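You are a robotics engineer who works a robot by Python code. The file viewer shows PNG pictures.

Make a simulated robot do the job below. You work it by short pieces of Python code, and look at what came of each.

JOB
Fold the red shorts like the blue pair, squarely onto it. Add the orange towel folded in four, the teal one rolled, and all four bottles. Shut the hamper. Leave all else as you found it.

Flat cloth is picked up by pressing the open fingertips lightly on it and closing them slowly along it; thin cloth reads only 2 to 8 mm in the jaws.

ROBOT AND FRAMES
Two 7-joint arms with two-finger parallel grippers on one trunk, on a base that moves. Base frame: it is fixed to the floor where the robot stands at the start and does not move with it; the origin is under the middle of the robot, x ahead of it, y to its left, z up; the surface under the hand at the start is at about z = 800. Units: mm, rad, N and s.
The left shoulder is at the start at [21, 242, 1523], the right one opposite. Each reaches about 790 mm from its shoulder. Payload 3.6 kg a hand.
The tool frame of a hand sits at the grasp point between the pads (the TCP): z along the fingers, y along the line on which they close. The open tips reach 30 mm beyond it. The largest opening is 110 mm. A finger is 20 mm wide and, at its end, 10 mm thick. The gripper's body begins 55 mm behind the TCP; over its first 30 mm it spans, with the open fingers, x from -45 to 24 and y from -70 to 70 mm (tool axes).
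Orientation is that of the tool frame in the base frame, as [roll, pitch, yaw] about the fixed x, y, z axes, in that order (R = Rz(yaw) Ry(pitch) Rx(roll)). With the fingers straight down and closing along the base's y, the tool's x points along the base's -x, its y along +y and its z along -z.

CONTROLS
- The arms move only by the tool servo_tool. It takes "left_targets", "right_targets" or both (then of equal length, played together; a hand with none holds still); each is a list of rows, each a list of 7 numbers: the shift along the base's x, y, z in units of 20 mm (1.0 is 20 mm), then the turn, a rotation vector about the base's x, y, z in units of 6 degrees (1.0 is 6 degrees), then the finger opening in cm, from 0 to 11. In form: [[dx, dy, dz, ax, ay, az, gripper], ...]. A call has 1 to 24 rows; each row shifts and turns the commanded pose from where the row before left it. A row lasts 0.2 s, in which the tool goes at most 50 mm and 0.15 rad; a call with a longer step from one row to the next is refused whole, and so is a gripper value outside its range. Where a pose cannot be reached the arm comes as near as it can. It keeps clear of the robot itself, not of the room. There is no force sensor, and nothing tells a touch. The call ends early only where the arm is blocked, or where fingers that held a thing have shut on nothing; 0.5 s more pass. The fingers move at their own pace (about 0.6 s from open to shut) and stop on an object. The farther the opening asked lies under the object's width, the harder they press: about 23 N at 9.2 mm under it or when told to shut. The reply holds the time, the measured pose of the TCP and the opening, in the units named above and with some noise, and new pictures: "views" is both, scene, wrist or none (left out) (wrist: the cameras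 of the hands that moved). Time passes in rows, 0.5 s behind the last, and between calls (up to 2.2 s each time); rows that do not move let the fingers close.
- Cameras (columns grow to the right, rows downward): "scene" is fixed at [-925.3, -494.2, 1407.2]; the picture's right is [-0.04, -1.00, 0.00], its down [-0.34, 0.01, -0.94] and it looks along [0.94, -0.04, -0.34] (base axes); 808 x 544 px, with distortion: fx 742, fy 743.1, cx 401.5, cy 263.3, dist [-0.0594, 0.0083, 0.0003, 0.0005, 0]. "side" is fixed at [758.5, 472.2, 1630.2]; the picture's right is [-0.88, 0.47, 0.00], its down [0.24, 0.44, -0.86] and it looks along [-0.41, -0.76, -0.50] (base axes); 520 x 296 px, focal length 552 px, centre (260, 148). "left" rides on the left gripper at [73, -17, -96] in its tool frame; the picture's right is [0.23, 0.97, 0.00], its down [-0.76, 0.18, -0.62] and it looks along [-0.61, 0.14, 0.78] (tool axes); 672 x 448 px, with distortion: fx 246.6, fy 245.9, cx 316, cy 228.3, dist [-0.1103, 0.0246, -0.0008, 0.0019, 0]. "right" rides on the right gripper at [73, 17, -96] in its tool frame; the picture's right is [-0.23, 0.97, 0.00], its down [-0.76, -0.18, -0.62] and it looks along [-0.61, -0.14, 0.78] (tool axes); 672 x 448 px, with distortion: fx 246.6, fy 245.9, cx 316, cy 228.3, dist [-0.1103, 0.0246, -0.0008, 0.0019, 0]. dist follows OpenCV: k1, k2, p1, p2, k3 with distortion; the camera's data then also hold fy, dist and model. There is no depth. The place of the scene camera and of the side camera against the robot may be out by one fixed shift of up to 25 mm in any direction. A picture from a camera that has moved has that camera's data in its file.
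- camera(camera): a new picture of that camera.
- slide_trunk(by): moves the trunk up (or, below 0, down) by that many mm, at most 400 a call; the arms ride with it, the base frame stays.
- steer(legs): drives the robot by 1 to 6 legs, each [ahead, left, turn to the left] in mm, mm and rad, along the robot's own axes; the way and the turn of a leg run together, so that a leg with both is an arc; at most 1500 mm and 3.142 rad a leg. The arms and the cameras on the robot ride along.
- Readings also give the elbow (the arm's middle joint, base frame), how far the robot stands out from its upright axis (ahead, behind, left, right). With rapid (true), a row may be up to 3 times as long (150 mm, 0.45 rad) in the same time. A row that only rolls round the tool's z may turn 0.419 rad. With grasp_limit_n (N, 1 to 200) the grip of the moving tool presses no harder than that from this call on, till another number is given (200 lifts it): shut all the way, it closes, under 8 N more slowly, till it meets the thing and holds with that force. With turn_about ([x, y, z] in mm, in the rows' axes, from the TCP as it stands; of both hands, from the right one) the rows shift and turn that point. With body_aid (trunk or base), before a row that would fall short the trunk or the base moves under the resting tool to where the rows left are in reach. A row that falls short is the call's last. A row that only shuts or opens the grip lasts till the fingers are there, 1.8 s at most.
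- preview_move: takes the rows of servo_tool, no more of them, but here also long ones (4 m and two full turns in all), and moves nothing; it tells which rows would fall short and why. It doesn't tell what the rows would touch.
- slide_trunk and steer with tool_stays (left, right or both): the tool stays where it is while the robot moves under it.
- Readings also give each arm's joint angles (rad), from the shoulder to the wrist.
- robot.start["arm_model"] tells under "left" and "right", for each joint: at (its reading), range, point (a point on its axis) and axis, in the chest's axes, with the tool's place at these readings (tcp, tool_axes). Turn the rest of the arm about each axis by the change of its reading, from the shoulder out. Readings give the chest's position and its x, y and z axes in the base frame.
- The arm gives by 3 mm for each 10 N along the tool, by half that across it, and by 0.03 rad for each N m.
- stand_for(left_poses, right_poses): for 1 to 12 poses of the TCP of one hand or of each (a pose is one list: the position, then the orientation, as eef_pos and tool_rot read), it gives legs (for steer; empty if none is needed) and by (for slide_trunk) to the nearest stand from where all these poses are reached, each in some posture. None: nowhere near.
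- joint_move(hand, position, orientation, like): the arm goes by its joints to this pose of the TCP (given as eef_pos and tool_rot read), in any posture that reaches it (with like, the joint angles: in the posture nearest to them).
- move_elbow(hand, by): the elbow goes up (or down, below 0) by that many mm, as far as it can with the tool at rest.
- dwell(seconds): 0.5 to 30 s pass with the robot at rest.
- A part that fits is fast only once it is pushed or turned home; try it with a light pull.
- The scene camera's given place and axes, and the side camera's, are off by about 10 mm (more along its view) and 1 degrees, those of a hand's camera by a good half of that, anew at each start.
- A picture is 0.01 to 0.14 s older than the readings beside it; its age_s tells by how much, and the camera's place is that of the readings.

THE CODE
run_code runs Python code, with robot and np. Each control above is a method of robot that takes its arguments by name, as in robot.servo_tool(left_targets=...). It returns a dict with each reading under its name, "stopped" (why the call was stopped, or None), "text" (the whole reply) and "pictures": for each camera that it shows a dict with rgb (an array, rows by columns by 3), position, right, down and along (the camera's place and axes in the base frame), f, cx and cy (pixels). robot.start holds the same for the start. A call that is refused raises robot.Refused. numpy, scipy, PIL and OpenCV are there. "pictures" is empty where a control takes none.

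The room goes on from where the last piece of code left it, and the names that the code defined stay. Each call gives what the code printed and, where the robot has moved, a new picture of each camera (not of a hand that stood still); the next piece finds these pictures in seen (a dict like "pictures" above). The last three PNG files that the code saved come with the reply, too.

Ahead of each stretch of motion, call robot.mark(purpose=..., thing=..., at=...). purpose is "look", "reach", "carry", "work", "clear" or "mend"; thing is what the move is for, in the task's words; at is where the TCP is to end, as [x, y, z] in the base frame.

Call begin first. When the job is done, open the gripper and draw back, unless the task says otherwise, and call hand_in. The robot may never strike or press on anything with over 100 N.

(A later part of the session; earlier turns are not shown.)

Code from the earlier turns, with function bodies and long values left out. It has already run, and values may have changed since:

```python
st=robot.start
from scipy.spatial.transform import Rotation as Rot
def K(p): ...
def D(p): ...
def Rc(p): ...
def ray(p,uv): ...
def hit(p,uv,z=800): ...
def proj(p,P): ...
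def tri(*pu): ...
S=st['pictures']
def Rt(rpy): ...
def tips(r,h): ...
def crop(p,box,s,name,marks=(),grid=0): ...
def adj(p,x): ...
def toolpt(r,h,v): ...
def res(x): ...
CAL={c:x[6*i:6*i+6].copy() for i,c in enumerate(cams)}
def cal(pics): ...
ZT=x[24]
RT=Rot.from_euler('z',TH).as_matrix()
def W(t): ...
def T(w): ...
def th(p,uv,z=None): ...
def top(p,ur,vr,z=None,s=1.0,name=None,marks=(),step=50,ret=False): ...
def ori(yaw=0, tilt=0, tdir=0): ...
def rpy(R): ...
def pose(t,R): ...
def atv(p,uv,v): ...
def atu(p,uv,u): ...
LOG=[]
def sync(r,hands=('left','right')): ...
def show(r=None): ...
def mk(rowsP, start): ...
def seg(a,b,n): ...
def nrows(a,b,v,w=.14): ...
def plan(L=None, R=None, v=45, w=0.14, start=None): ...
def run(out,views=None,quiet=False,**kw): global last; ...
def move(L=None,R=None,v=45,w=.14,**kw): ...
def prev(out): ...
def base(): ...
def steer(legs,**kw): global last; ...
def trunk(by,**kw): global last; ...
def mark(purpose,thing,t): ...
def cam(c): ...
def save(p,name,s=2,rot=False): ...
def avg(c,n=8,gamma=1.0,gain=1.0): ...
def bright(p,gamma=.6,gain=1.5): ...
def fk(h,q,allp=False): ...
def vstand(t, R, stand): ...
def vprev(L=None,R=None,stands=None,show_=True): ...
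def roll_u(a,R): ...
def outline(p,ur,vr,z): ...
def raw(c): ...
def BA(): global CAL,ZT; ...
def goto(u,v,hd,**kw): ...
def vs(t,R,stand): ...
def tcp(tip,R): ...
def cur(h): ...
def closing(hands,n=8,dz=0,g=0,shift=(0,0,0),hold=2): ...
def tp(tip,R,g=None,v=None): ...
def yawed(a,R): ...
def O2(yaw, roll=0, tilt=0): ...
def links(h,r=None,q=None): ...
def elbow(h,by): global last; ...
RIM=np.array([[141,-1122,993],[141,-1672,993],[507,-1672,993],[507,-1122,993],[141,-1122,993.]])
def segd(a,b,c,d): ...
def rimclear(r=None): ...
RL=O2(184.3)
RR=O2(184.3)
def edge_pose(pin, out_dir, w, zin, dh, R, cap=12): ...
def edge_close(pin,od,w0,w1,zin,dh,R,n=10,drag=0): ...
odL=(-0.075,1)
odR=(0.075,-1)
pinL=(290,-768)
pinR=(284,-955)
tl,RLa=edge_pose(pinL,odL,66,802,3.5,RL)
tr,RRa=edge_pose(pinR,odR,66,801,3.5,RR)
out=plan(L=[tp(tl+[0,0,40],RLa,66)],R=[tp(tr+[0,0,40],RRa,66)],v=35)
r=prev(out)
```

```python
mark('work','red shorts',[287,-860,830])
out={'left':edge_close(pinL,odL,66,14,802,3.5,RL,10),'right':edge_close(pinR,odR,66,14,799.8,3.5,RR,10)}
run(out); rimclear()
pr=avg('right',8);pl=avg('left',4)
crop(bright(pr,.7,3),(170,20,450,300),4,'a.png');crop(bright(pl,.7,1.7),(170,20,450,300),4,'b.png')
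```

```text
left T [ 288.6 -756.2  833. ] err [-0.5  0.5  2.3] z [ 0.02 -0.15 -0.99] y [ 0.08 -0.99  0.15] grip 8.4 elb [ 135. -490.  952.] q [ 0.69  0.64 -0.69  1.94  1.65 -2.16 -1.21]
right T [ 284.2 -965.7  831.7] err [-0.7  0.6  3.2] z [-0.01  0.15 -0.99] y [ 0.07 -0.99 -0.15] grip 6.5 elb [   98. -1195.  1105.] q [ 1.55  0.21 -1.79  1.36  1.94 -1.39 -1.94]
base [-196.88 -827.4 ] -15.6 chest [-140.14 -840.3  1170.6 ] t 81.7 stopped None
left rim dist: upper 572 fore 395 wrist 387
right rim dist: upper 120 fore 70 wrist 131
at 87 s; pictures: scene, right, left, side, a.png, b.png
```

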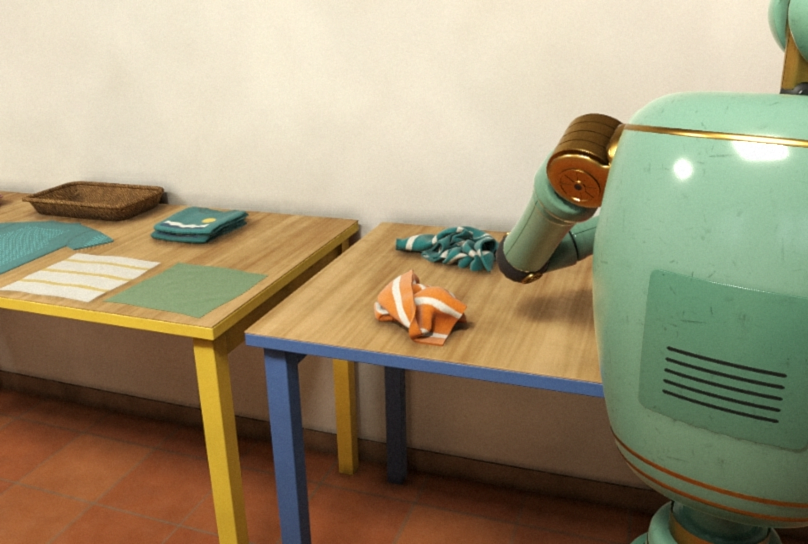

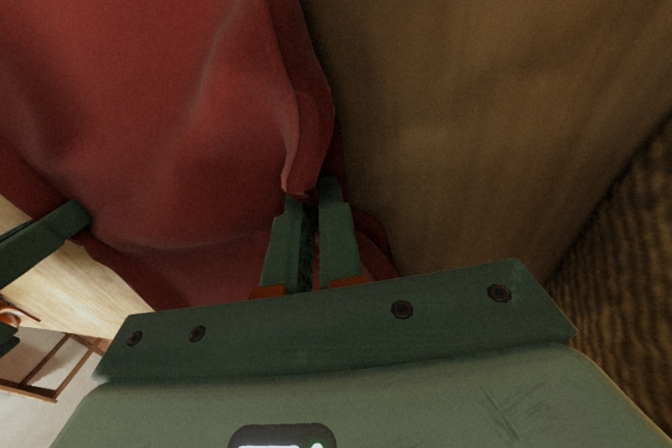

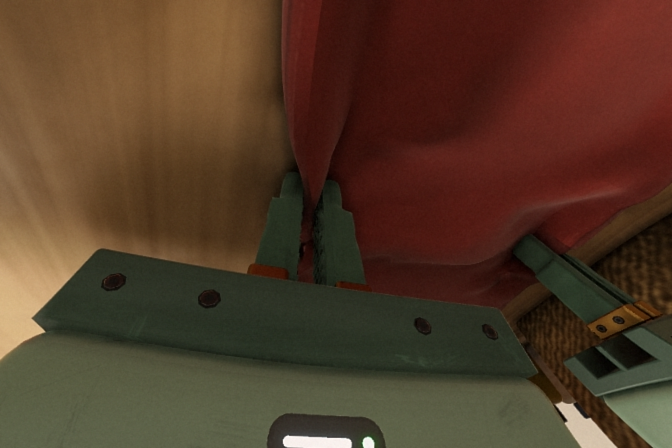

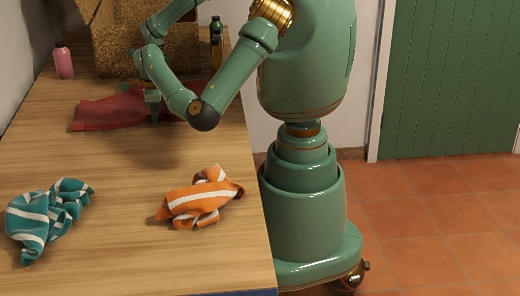

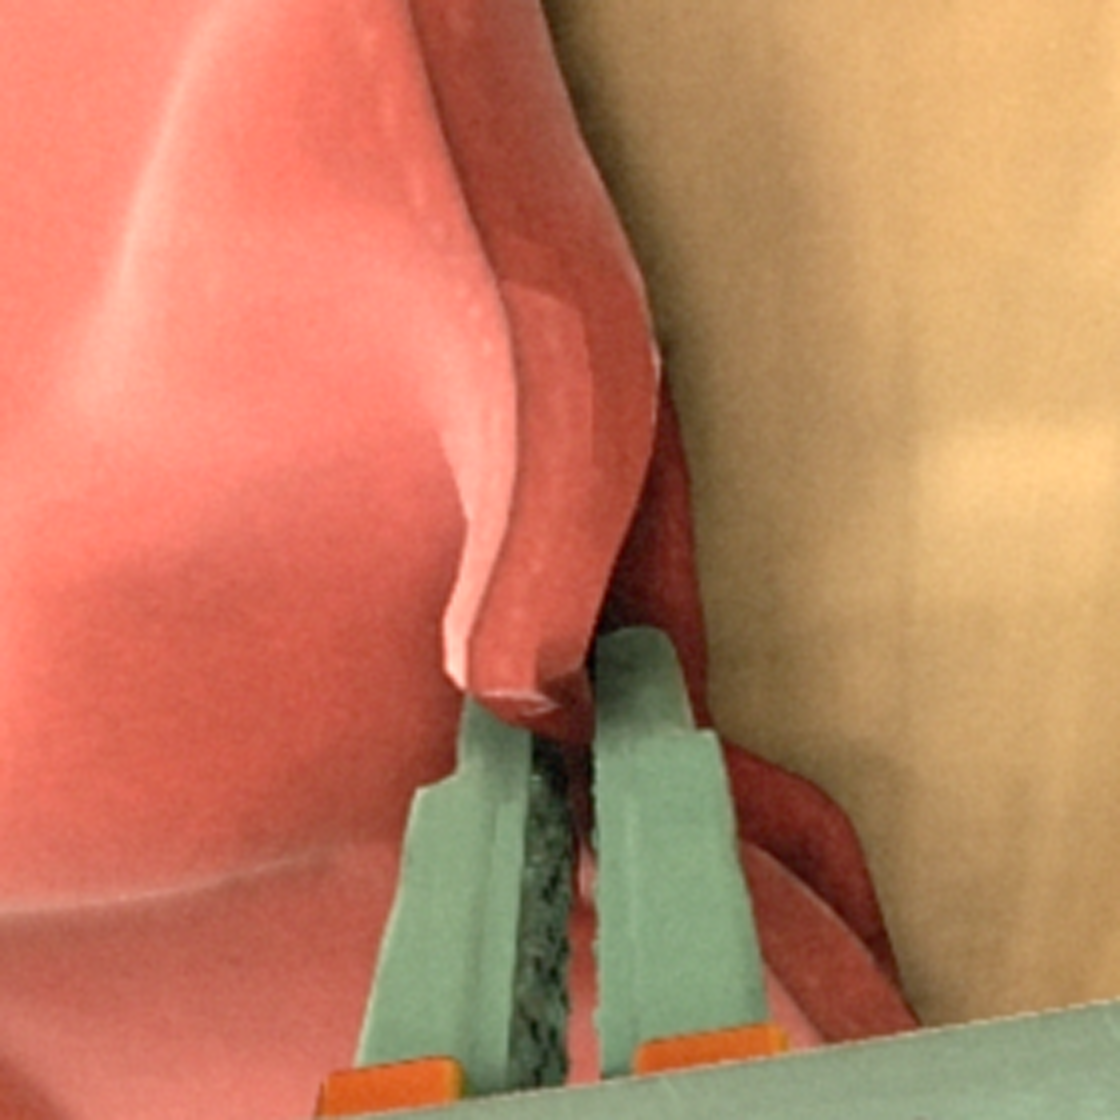

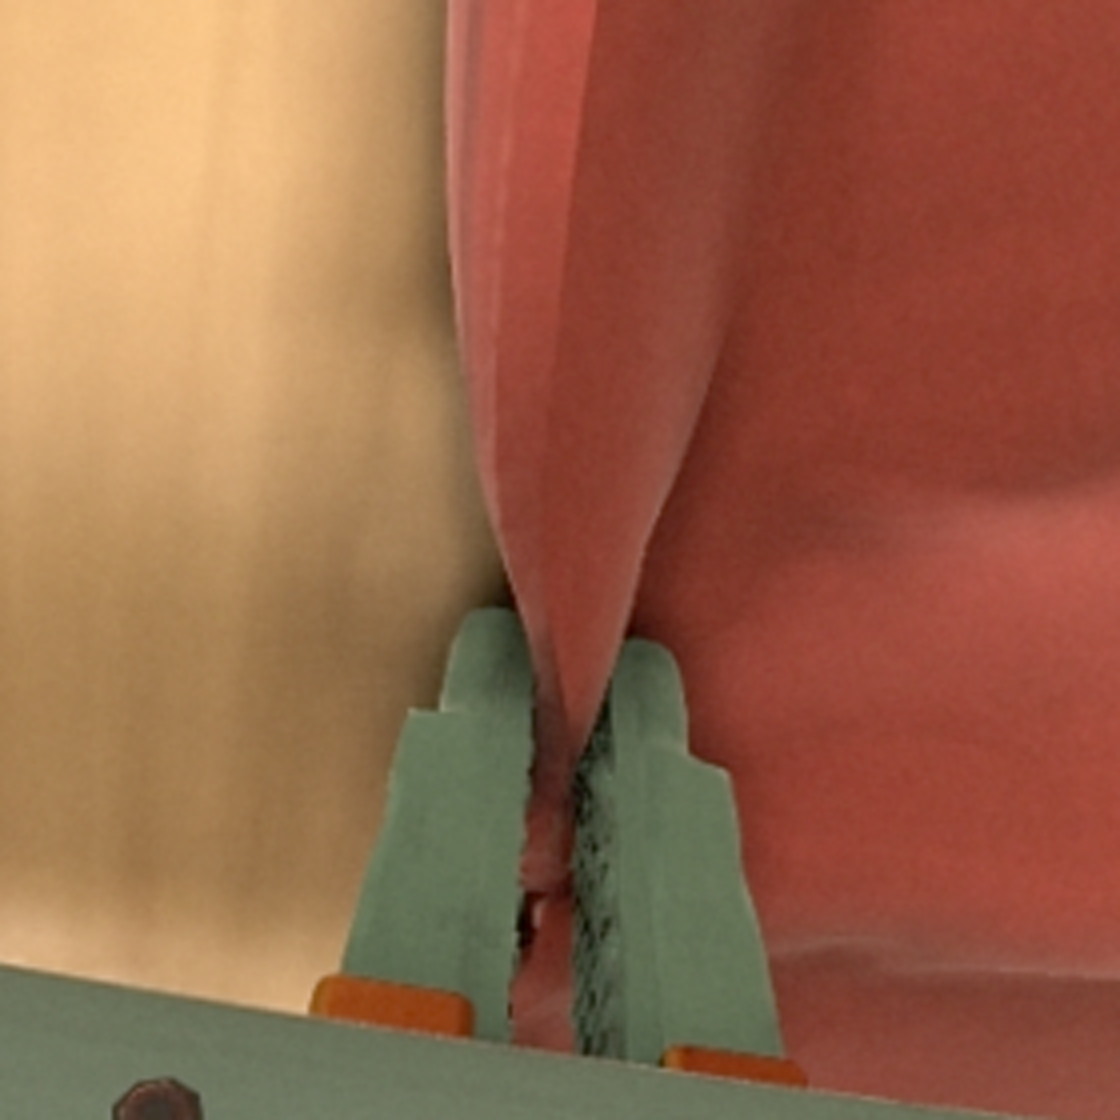

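```python
mark('carry','red shorts',[287,-860,862])
move(L=[(cur('left')+[0,0,32],None,0)],R=[(cur('right')+[0,0,34],None,0)],v=11)
pr=avg('right',8);pl=avg('left',4);ps=avg('side',4)
crop(bright(pr,.7,3),(120,0,500,300),3,'a.png');crop(bright(pl,.7,1.7),(170,0,672,330),3,'b.png');crop(bright(ps,.8,1.5),(40,40,260,150),6,'c.png')
```

```text
left T [ 288.6 -756.1  862.3] err [-0.5  0.6 -0.4] z [ 0.02 -0.15 -0.99] y [ 0.08 -0.99  0.15] grip 8.2 elb [ 149. -487.  968.] q [ 0.76  0.66 -0.71  1.98  1.77 -2.23 -1.11]
right T [ 284.7 -965.7  862.4] err [-0.1  0.6 -0.1] z [-0.01  0.15 -0.99] y [ 0.07 -0.99 -0.15] grip 3.6 elb [   98. -1201.  1123.] q [ 1.61  0.22 -1.77  1.41  2.   -1.44 -1.9 ]
base [-196.98 -827.44] -15.6 chest [-139.32 -840.2  1171.  ] t 88.4 stopped None
at 88 s; pictures: scene, right, left, side, a.png, b.png, c.png
```

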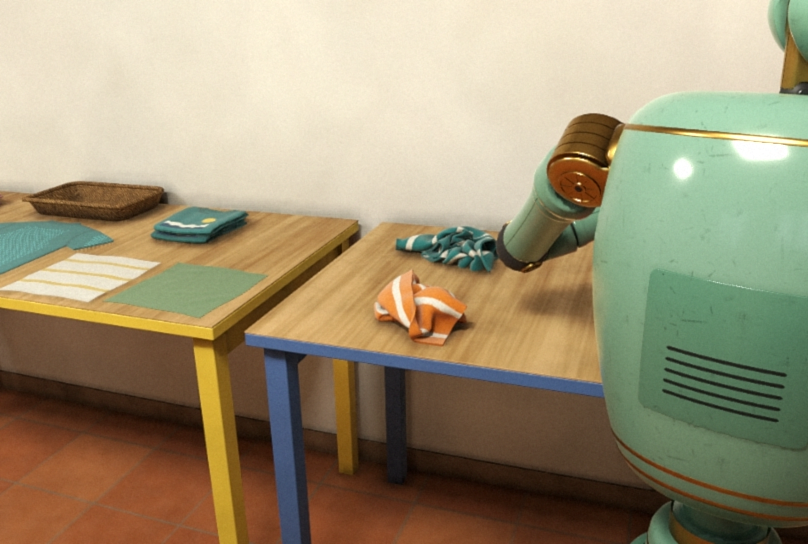

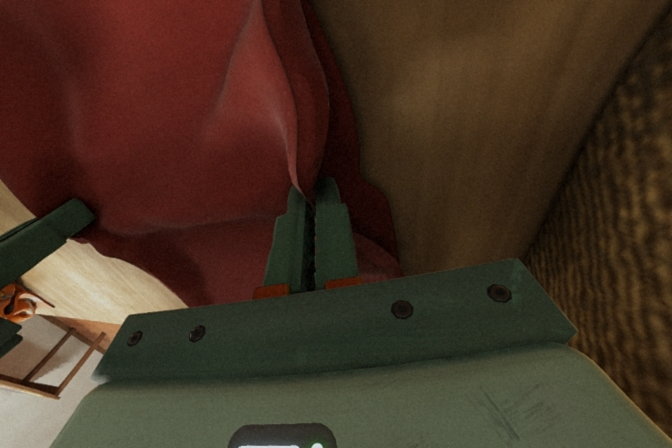

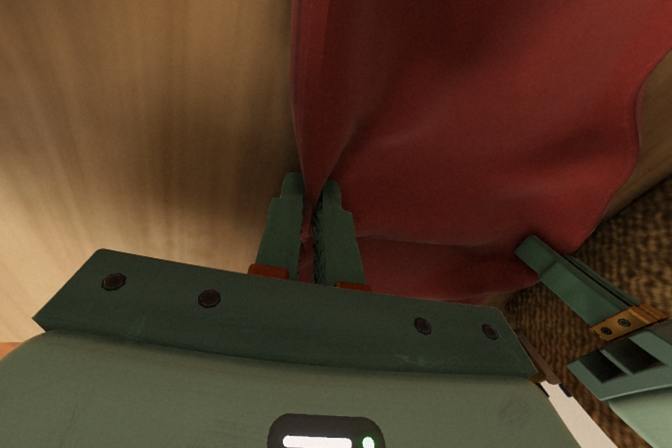

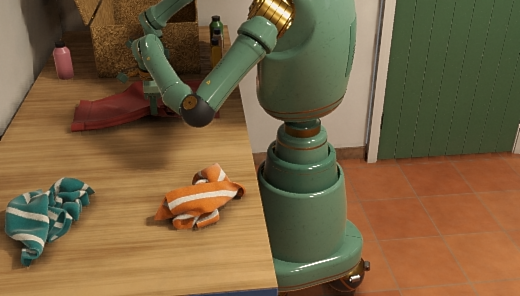

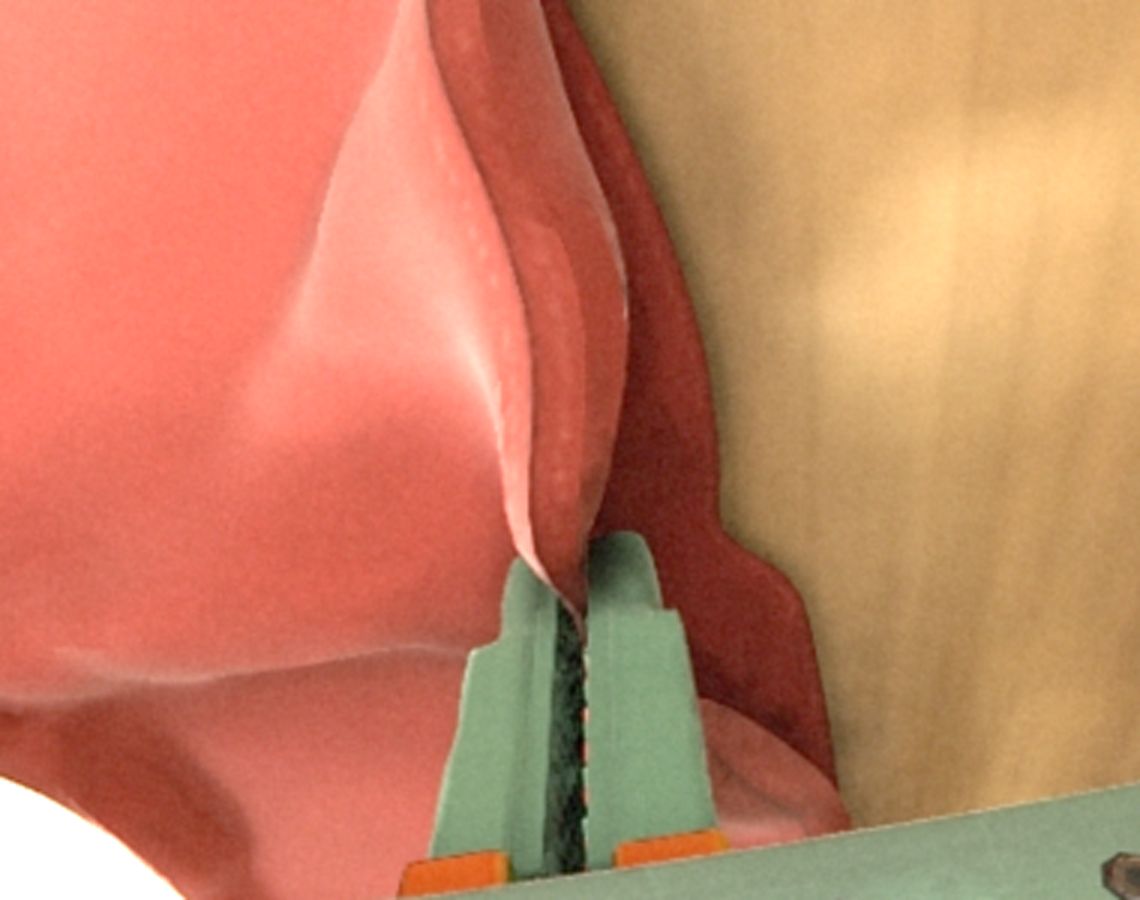

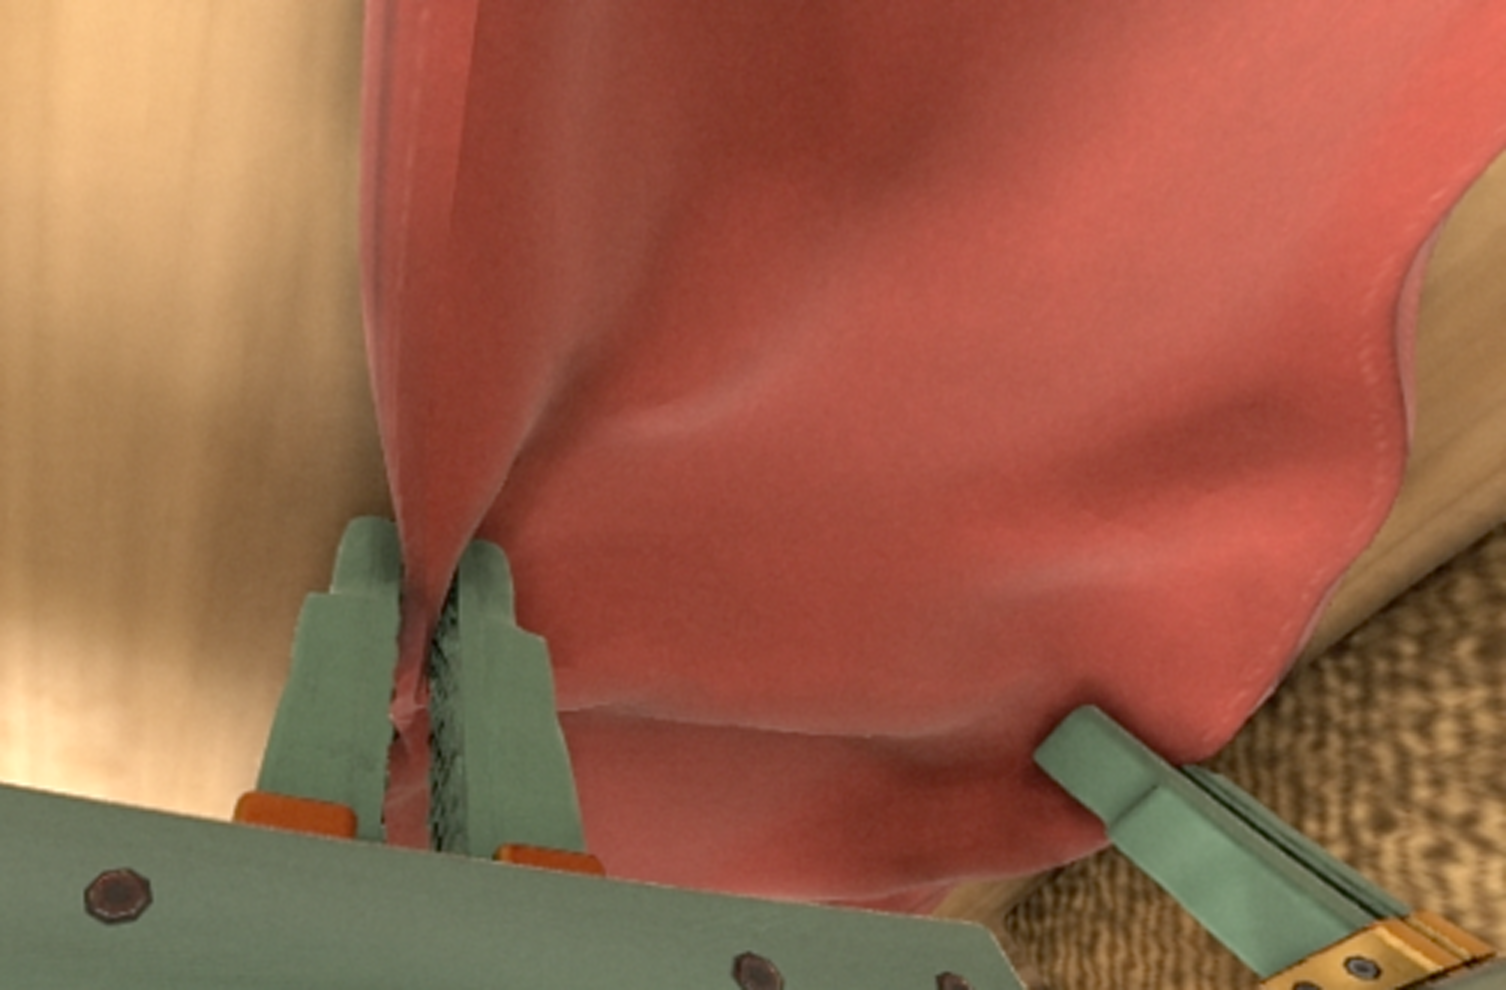

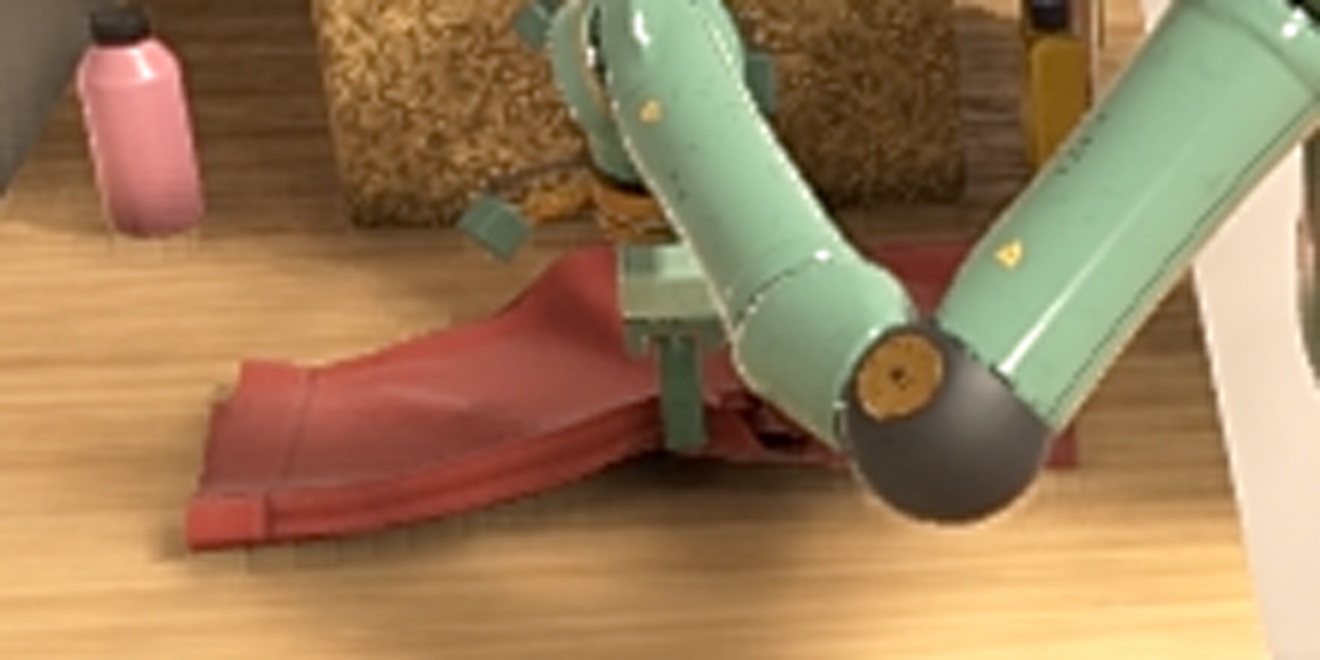

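```python
mark('mend','red shorts',[284,-955,880])
RRb=O2(184.3,4)
move(R=[tp((284,-953,812),RRb,0,12),tp((284,-953,812),RRb,22,1),tp((284,-953,812),RRb,22,1),tp((284,-958,850),RRb,30,15)]); rimclear()
pr=avg('right',8);pl=avg('left',4);ps=avg('side',4)
top(bright(pr,.7,3),(150,390),(-1075,-850),z=ZT+5,s=4,name='a.png',step=25)
crop(bright(pr,.7,3),(120,0,500,300),3,'b.png');crop(bright(pl,.7,1.7),(170,0,672,330),3,'c.png')
```

```text
left T [ 288.5 -756.3  861.9] err [-0.7  0.5 -0.8] z [ 0.02 -0.15 -0.99] y [ 0.08 -0.99  0.15] grip 8.2 elb [ 149. -487.  967.] q [ 0.76  0.66 -0.71  1.98  1.77 -2.23 -1.11]
right T [ 284.3 -959.2  880. ] err [0.3 0.9 0.1] z [-0.    0.07 -1.  ] y [ 0.08 -0.99 -0.07] grip 30.0 elb [  105. -1189.  1140.] q [ 1.67  0.18 -1.79  1.43  2.02 -1.51 -1.8 ]
base [-196.98 -827.44] -15.6 chest [-139.42 -840.24 1171.  ] t 90.4 stopped None
left rim dist: upper 572 fore 398 wrist 385
right rim dist: upper 151 fore 117 wrist 155
at 91 s; pictures: scene, right, side, a.png, b.png, c.png
```

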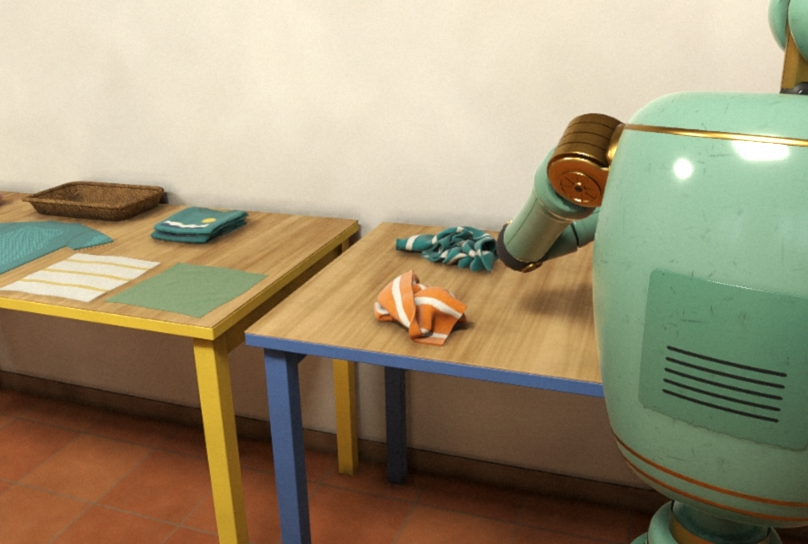

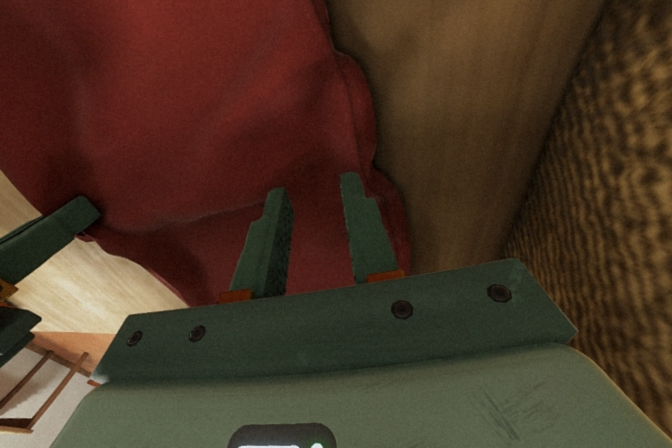

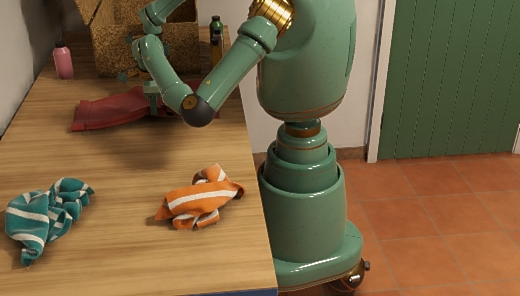

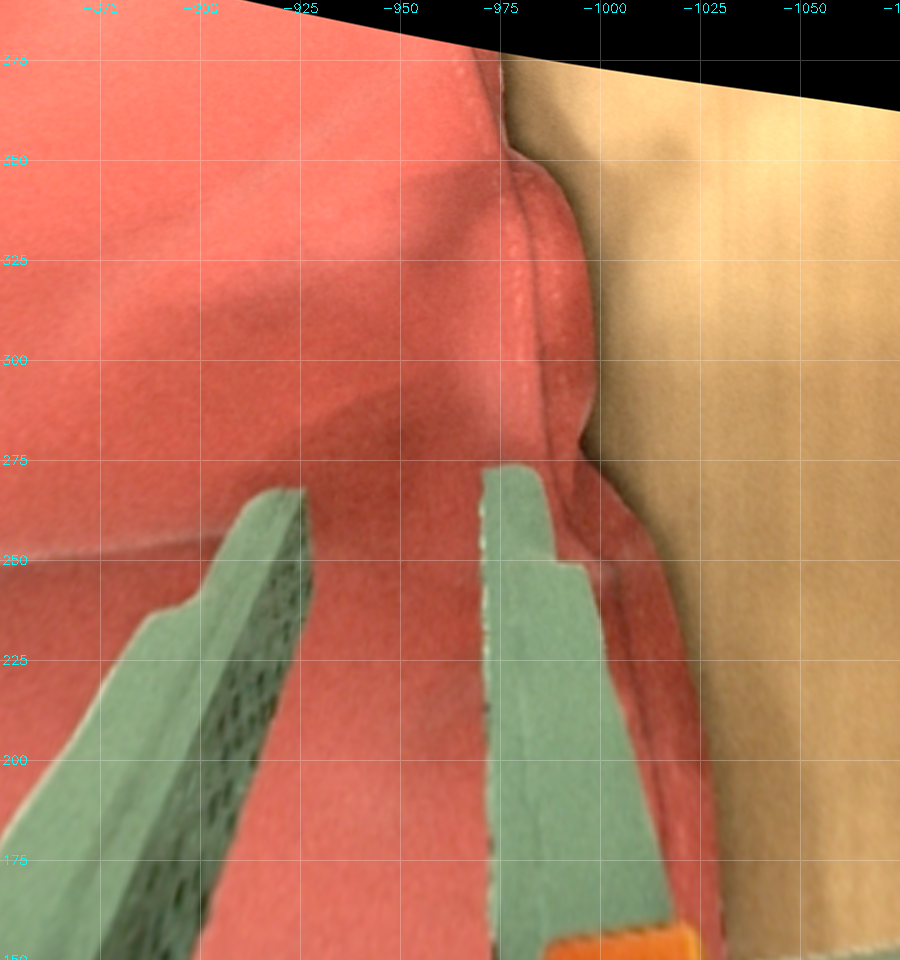

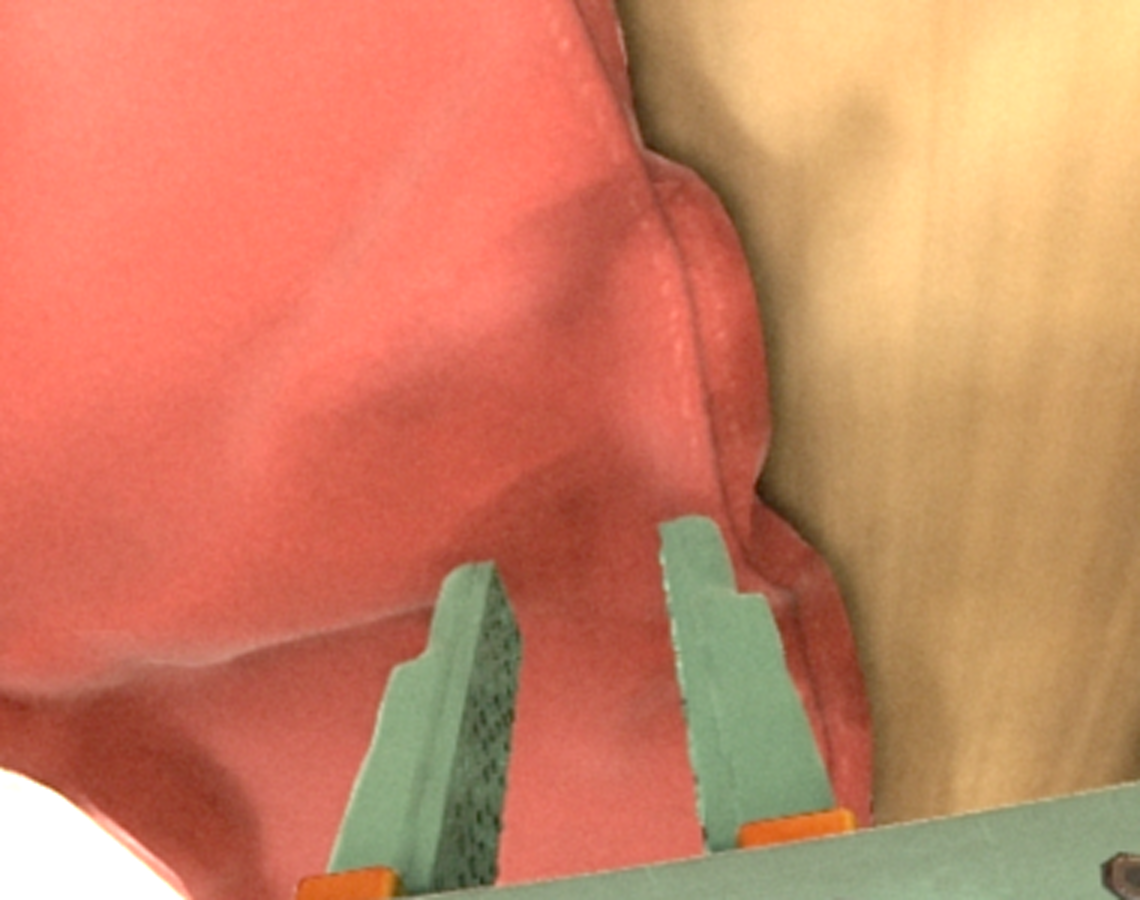

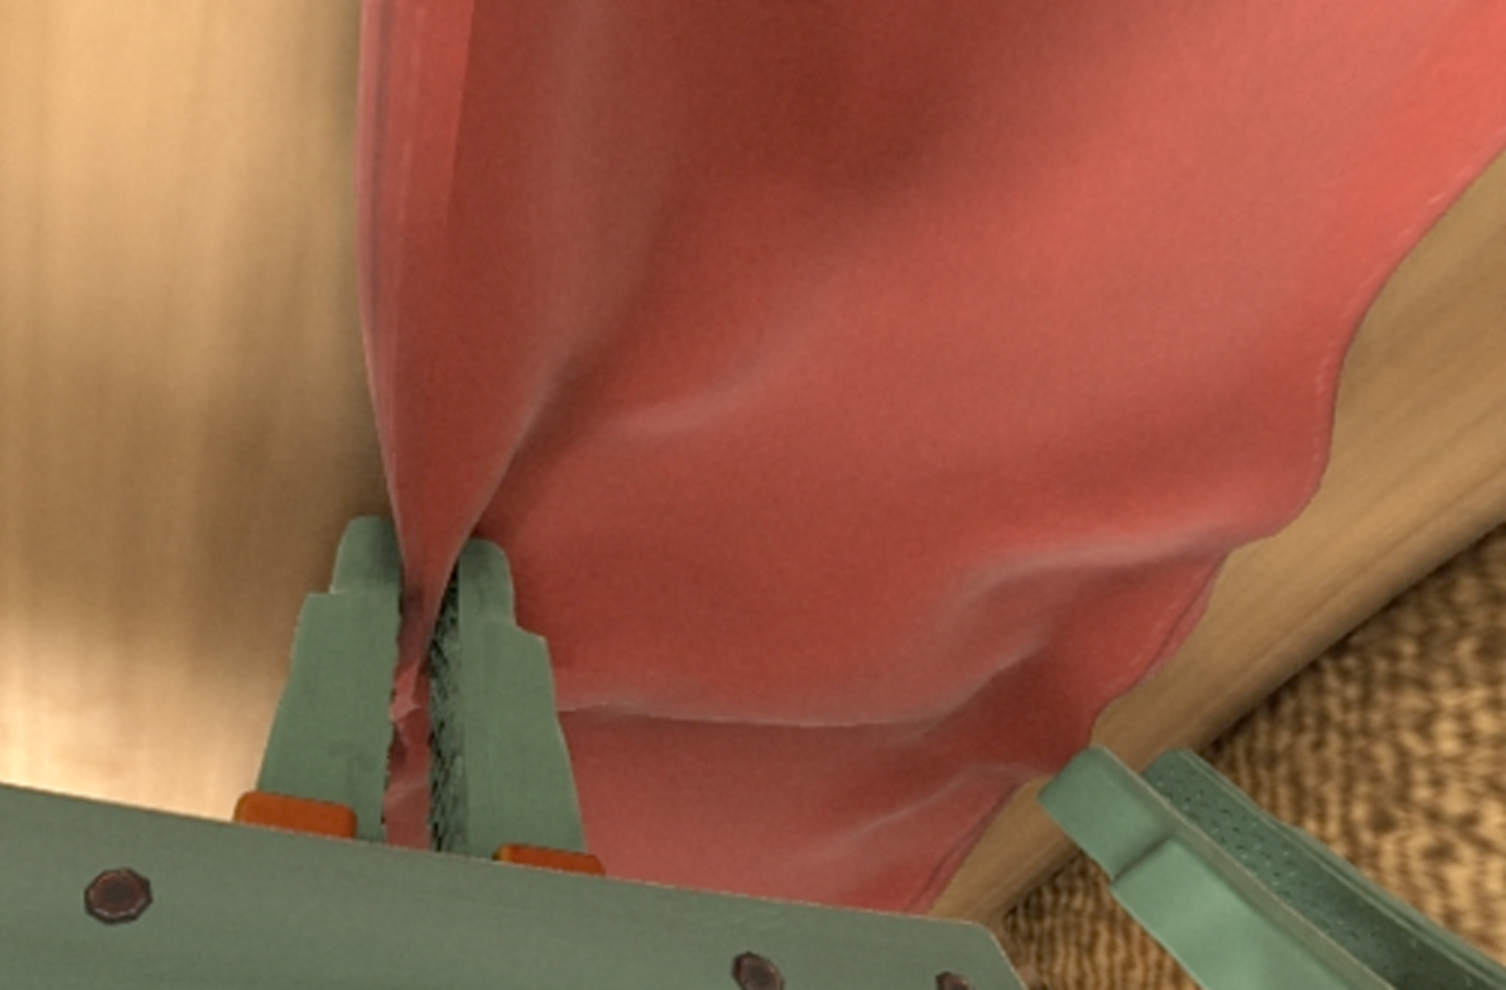

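```python
def camtool(h,r):
    P=np.array(r[h+'_eef_pos']);R=Rt(r[h+'_tool_rot']);p0=S[h];P0=np.array(st[h+'_eef_pos']);R00=Rt(st[h+'_tool_rot'])
    q=dict(p0);A=R@R00.T;q['position']=P+A@(p0['position']-P0)
    for k in('right','down','along'):q[k]=A@p0[k]
    return adj(q,CAL[h])
pq=camtool('right',LOG[-2]); print(th(pq,[(306.7,0),(346.7,86.7),(360.7,173.3),(386.7,196.7),(398,260)],ZT+3))
RRc=O2(110,0)
out=plan(L=[(cur('left')+[-2,30,-4],None,0),(cur('left')+[-4,58,-10],None,0)],R=[tp((290,-958,862),O2(147,2),50),tp((295,-960,850),RRc,72)],v=35)
r=prev(out)
if 'every row' in r['text']:
    mark('mend','red shorts',[295,-960,880]); run(out); rimclear()
    pr=avg('right',8);pl=avg('left',4);ps=avg('side',4)
    top(bright(pr,.7,3),(100,480),(-1050,-800),z=ZT+5,s=3,name='a.png',step=25)
    crop(bright(pr,.7,3),(100,0,560,300),3,'b.png');crop(bright(ps,.8,1.5),(40,40,260,150),6,'c.png')
```

```text
[[  374.6   -967.41   799.94]
 [  332.9   -982.25   799.94]
 [  278.66  -986.44   799.94]
 [  258.77 -1003.56   799.94]
 [  192.29 -1014.22   799.94]]
every row is in reach
left T [ 284.9 -697.7  852.5] err [-0.3  1.  -0.2] z [ 0.01 -0.14 -0.99] y [ 0.08 -0.99  0.14] grip 8.2 elb [ 120. -441.  973.] q [ 0.62  0.8  -0.58  2.04  1.76 -2.16 -1.26]
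right T [ 295.1 -959.3  879.9] err [ 0.1  0.7 -0.1] z [ 0. -0. -1.] y [-0.94 -0.34 -0.  ] grip 72.0 elb [  116. -1157.  1183.] q [ 1.82  0.07 -2.04  1.35  2.15 -1.35 -0.59]
base [-196.98 -827.44] -15.6 chest [-139.45 -840.14 1171.4 ] t 93.6 stopped None
left rim dist: upper 574 fore 454 wrist 443
right rim dist: upper 192 fore 148 wrist 165
at 94 s; pictures: scene, right, left, side, a.png, b.png, c.png
```

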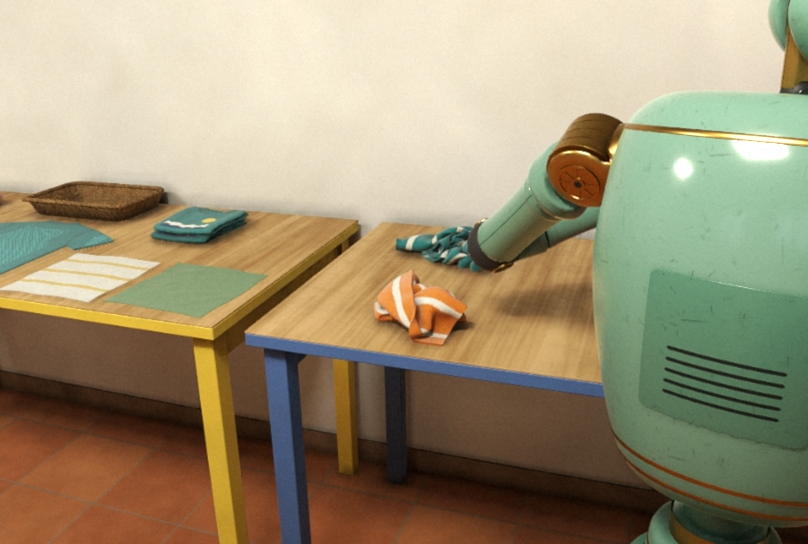

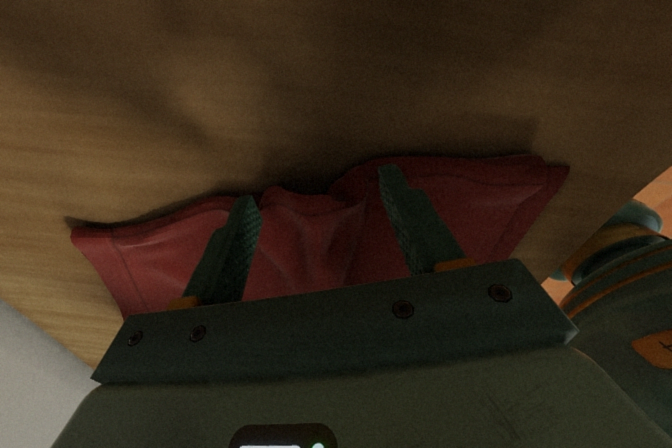

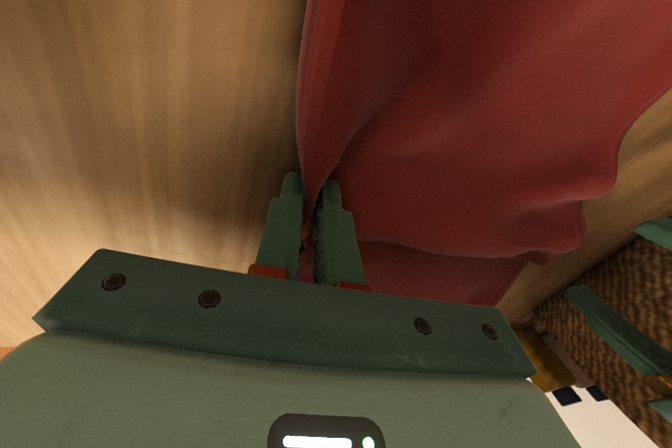

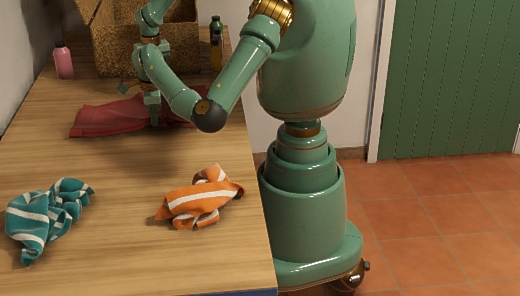

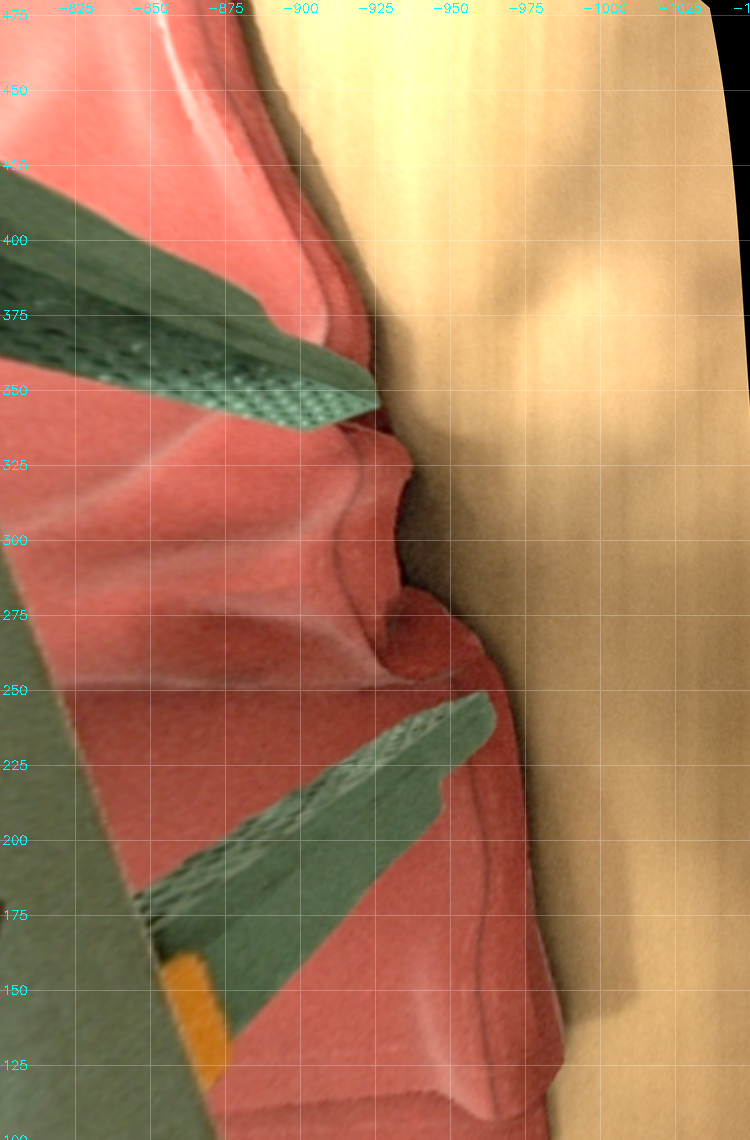

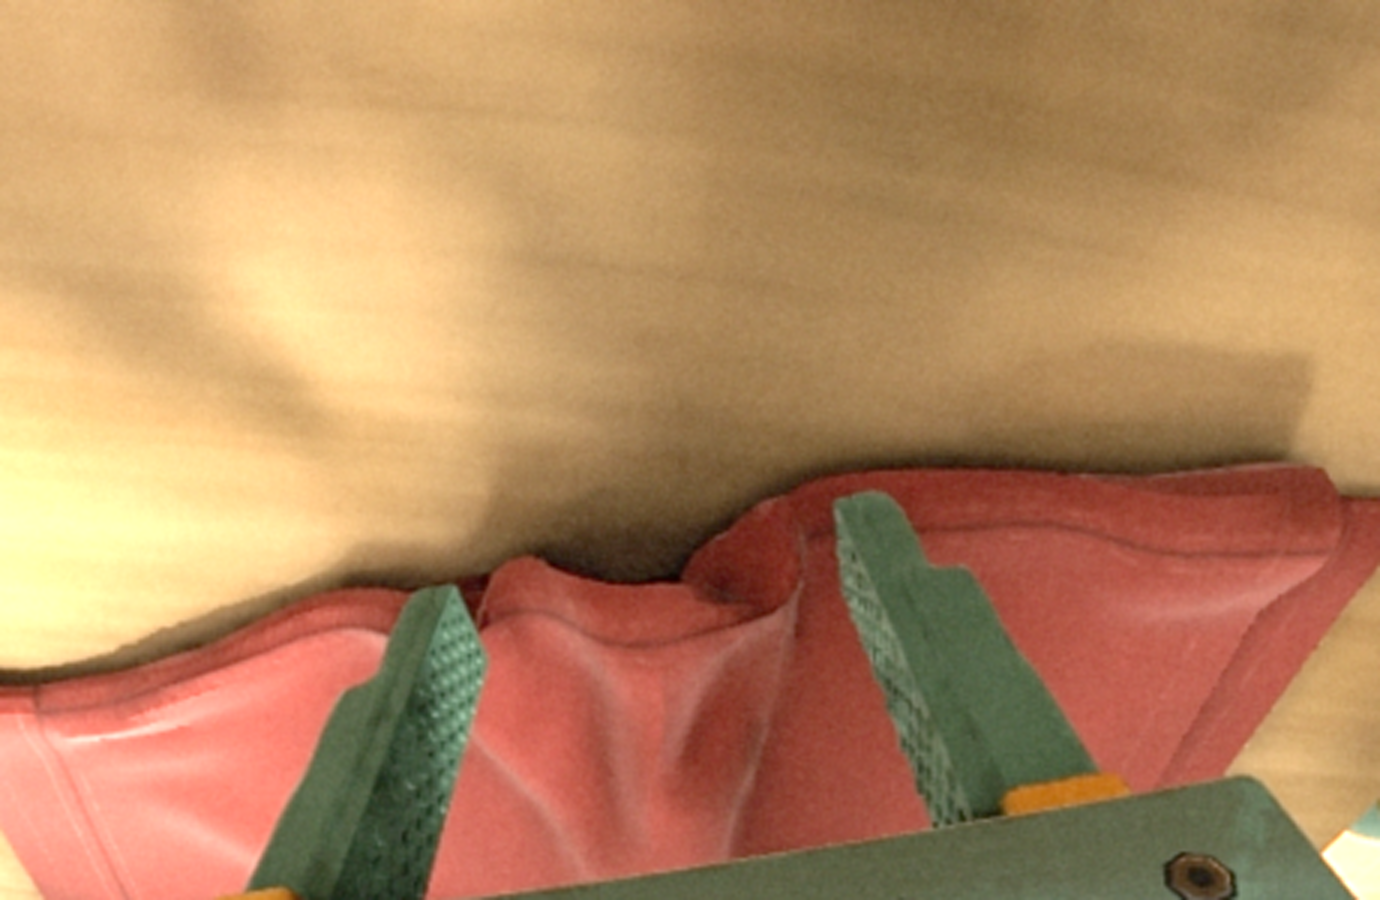

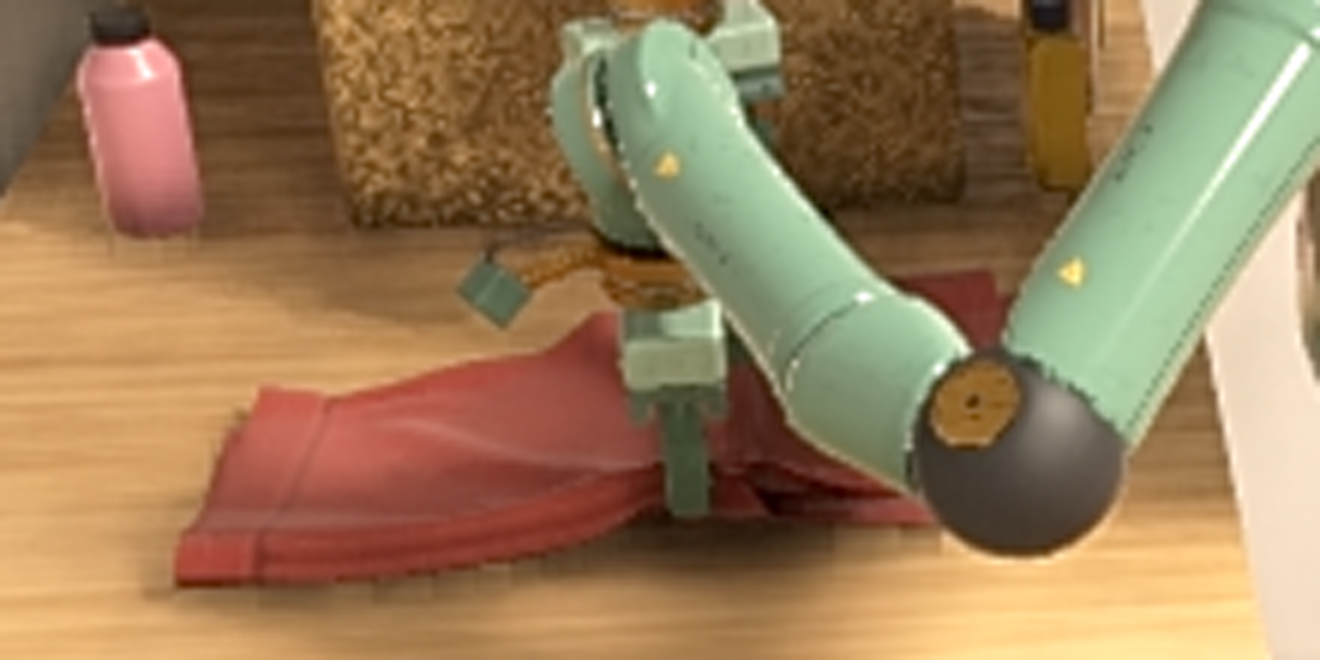

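```python
RRc=O2(109,0); nrm=np.array([np.sin(np.radians(19)),-np.cos(np.radians(19)),0]); c0=np.array([282,-934,803.])
mark('mend','red shorts',[282,-934,833])
move(R=[tp(c0+40*nrm+[0,0,16],RRc,72,18),tp(c0+40*nrm,RRc,72,9),tp(c0,RRc,72,8)]); rimclear()
pr=avg('right',12);pl=avg('left',4)
top(bright(pr,.7,3),(180,400),(-1020,-850),z=ZT+3,s=4,name='a.png',step=25)
crop(bright(pr,.7,3.5),(170,80,470,290),5,'b.png');crop(bright(pl,.7,1.7),(350,80,672,330),4,'c.png')
```

```text
left T [ 285.3 -697.2  852.4] err [ 0.2  1.5 -0.3] z [ 0.01 -0.14 -0.99] y [ 0.08 -0.99  0.14] grip 8.2 elb [ 119. -440.  973.] q [ 0.62  0.8  -0.58  2.03  1.76 -2.16 -1.26]
right T [ 282.2 -933.2  833.2] err [0.2 0.8 0.2] z [-0. -0. -1.] y [-0.94 -0.33  0.  ] grip 72.0 elb [  121. -1137.  1152.] q [ 1.72 -0.   -2.06  1.31  2.05 -1.29 -0.53]
base [-196.88 -827.4 ] -15.6 chest [-139.55 -840.18 1171.4 ] t 95.9 stopped None
left rim dist: upper 574 fore 454 wrist 444
right rim dist: upper 160 fore 124 wrist 189
at 96 s; pictures: scene, right, side, a.png, b.png, c.png
```

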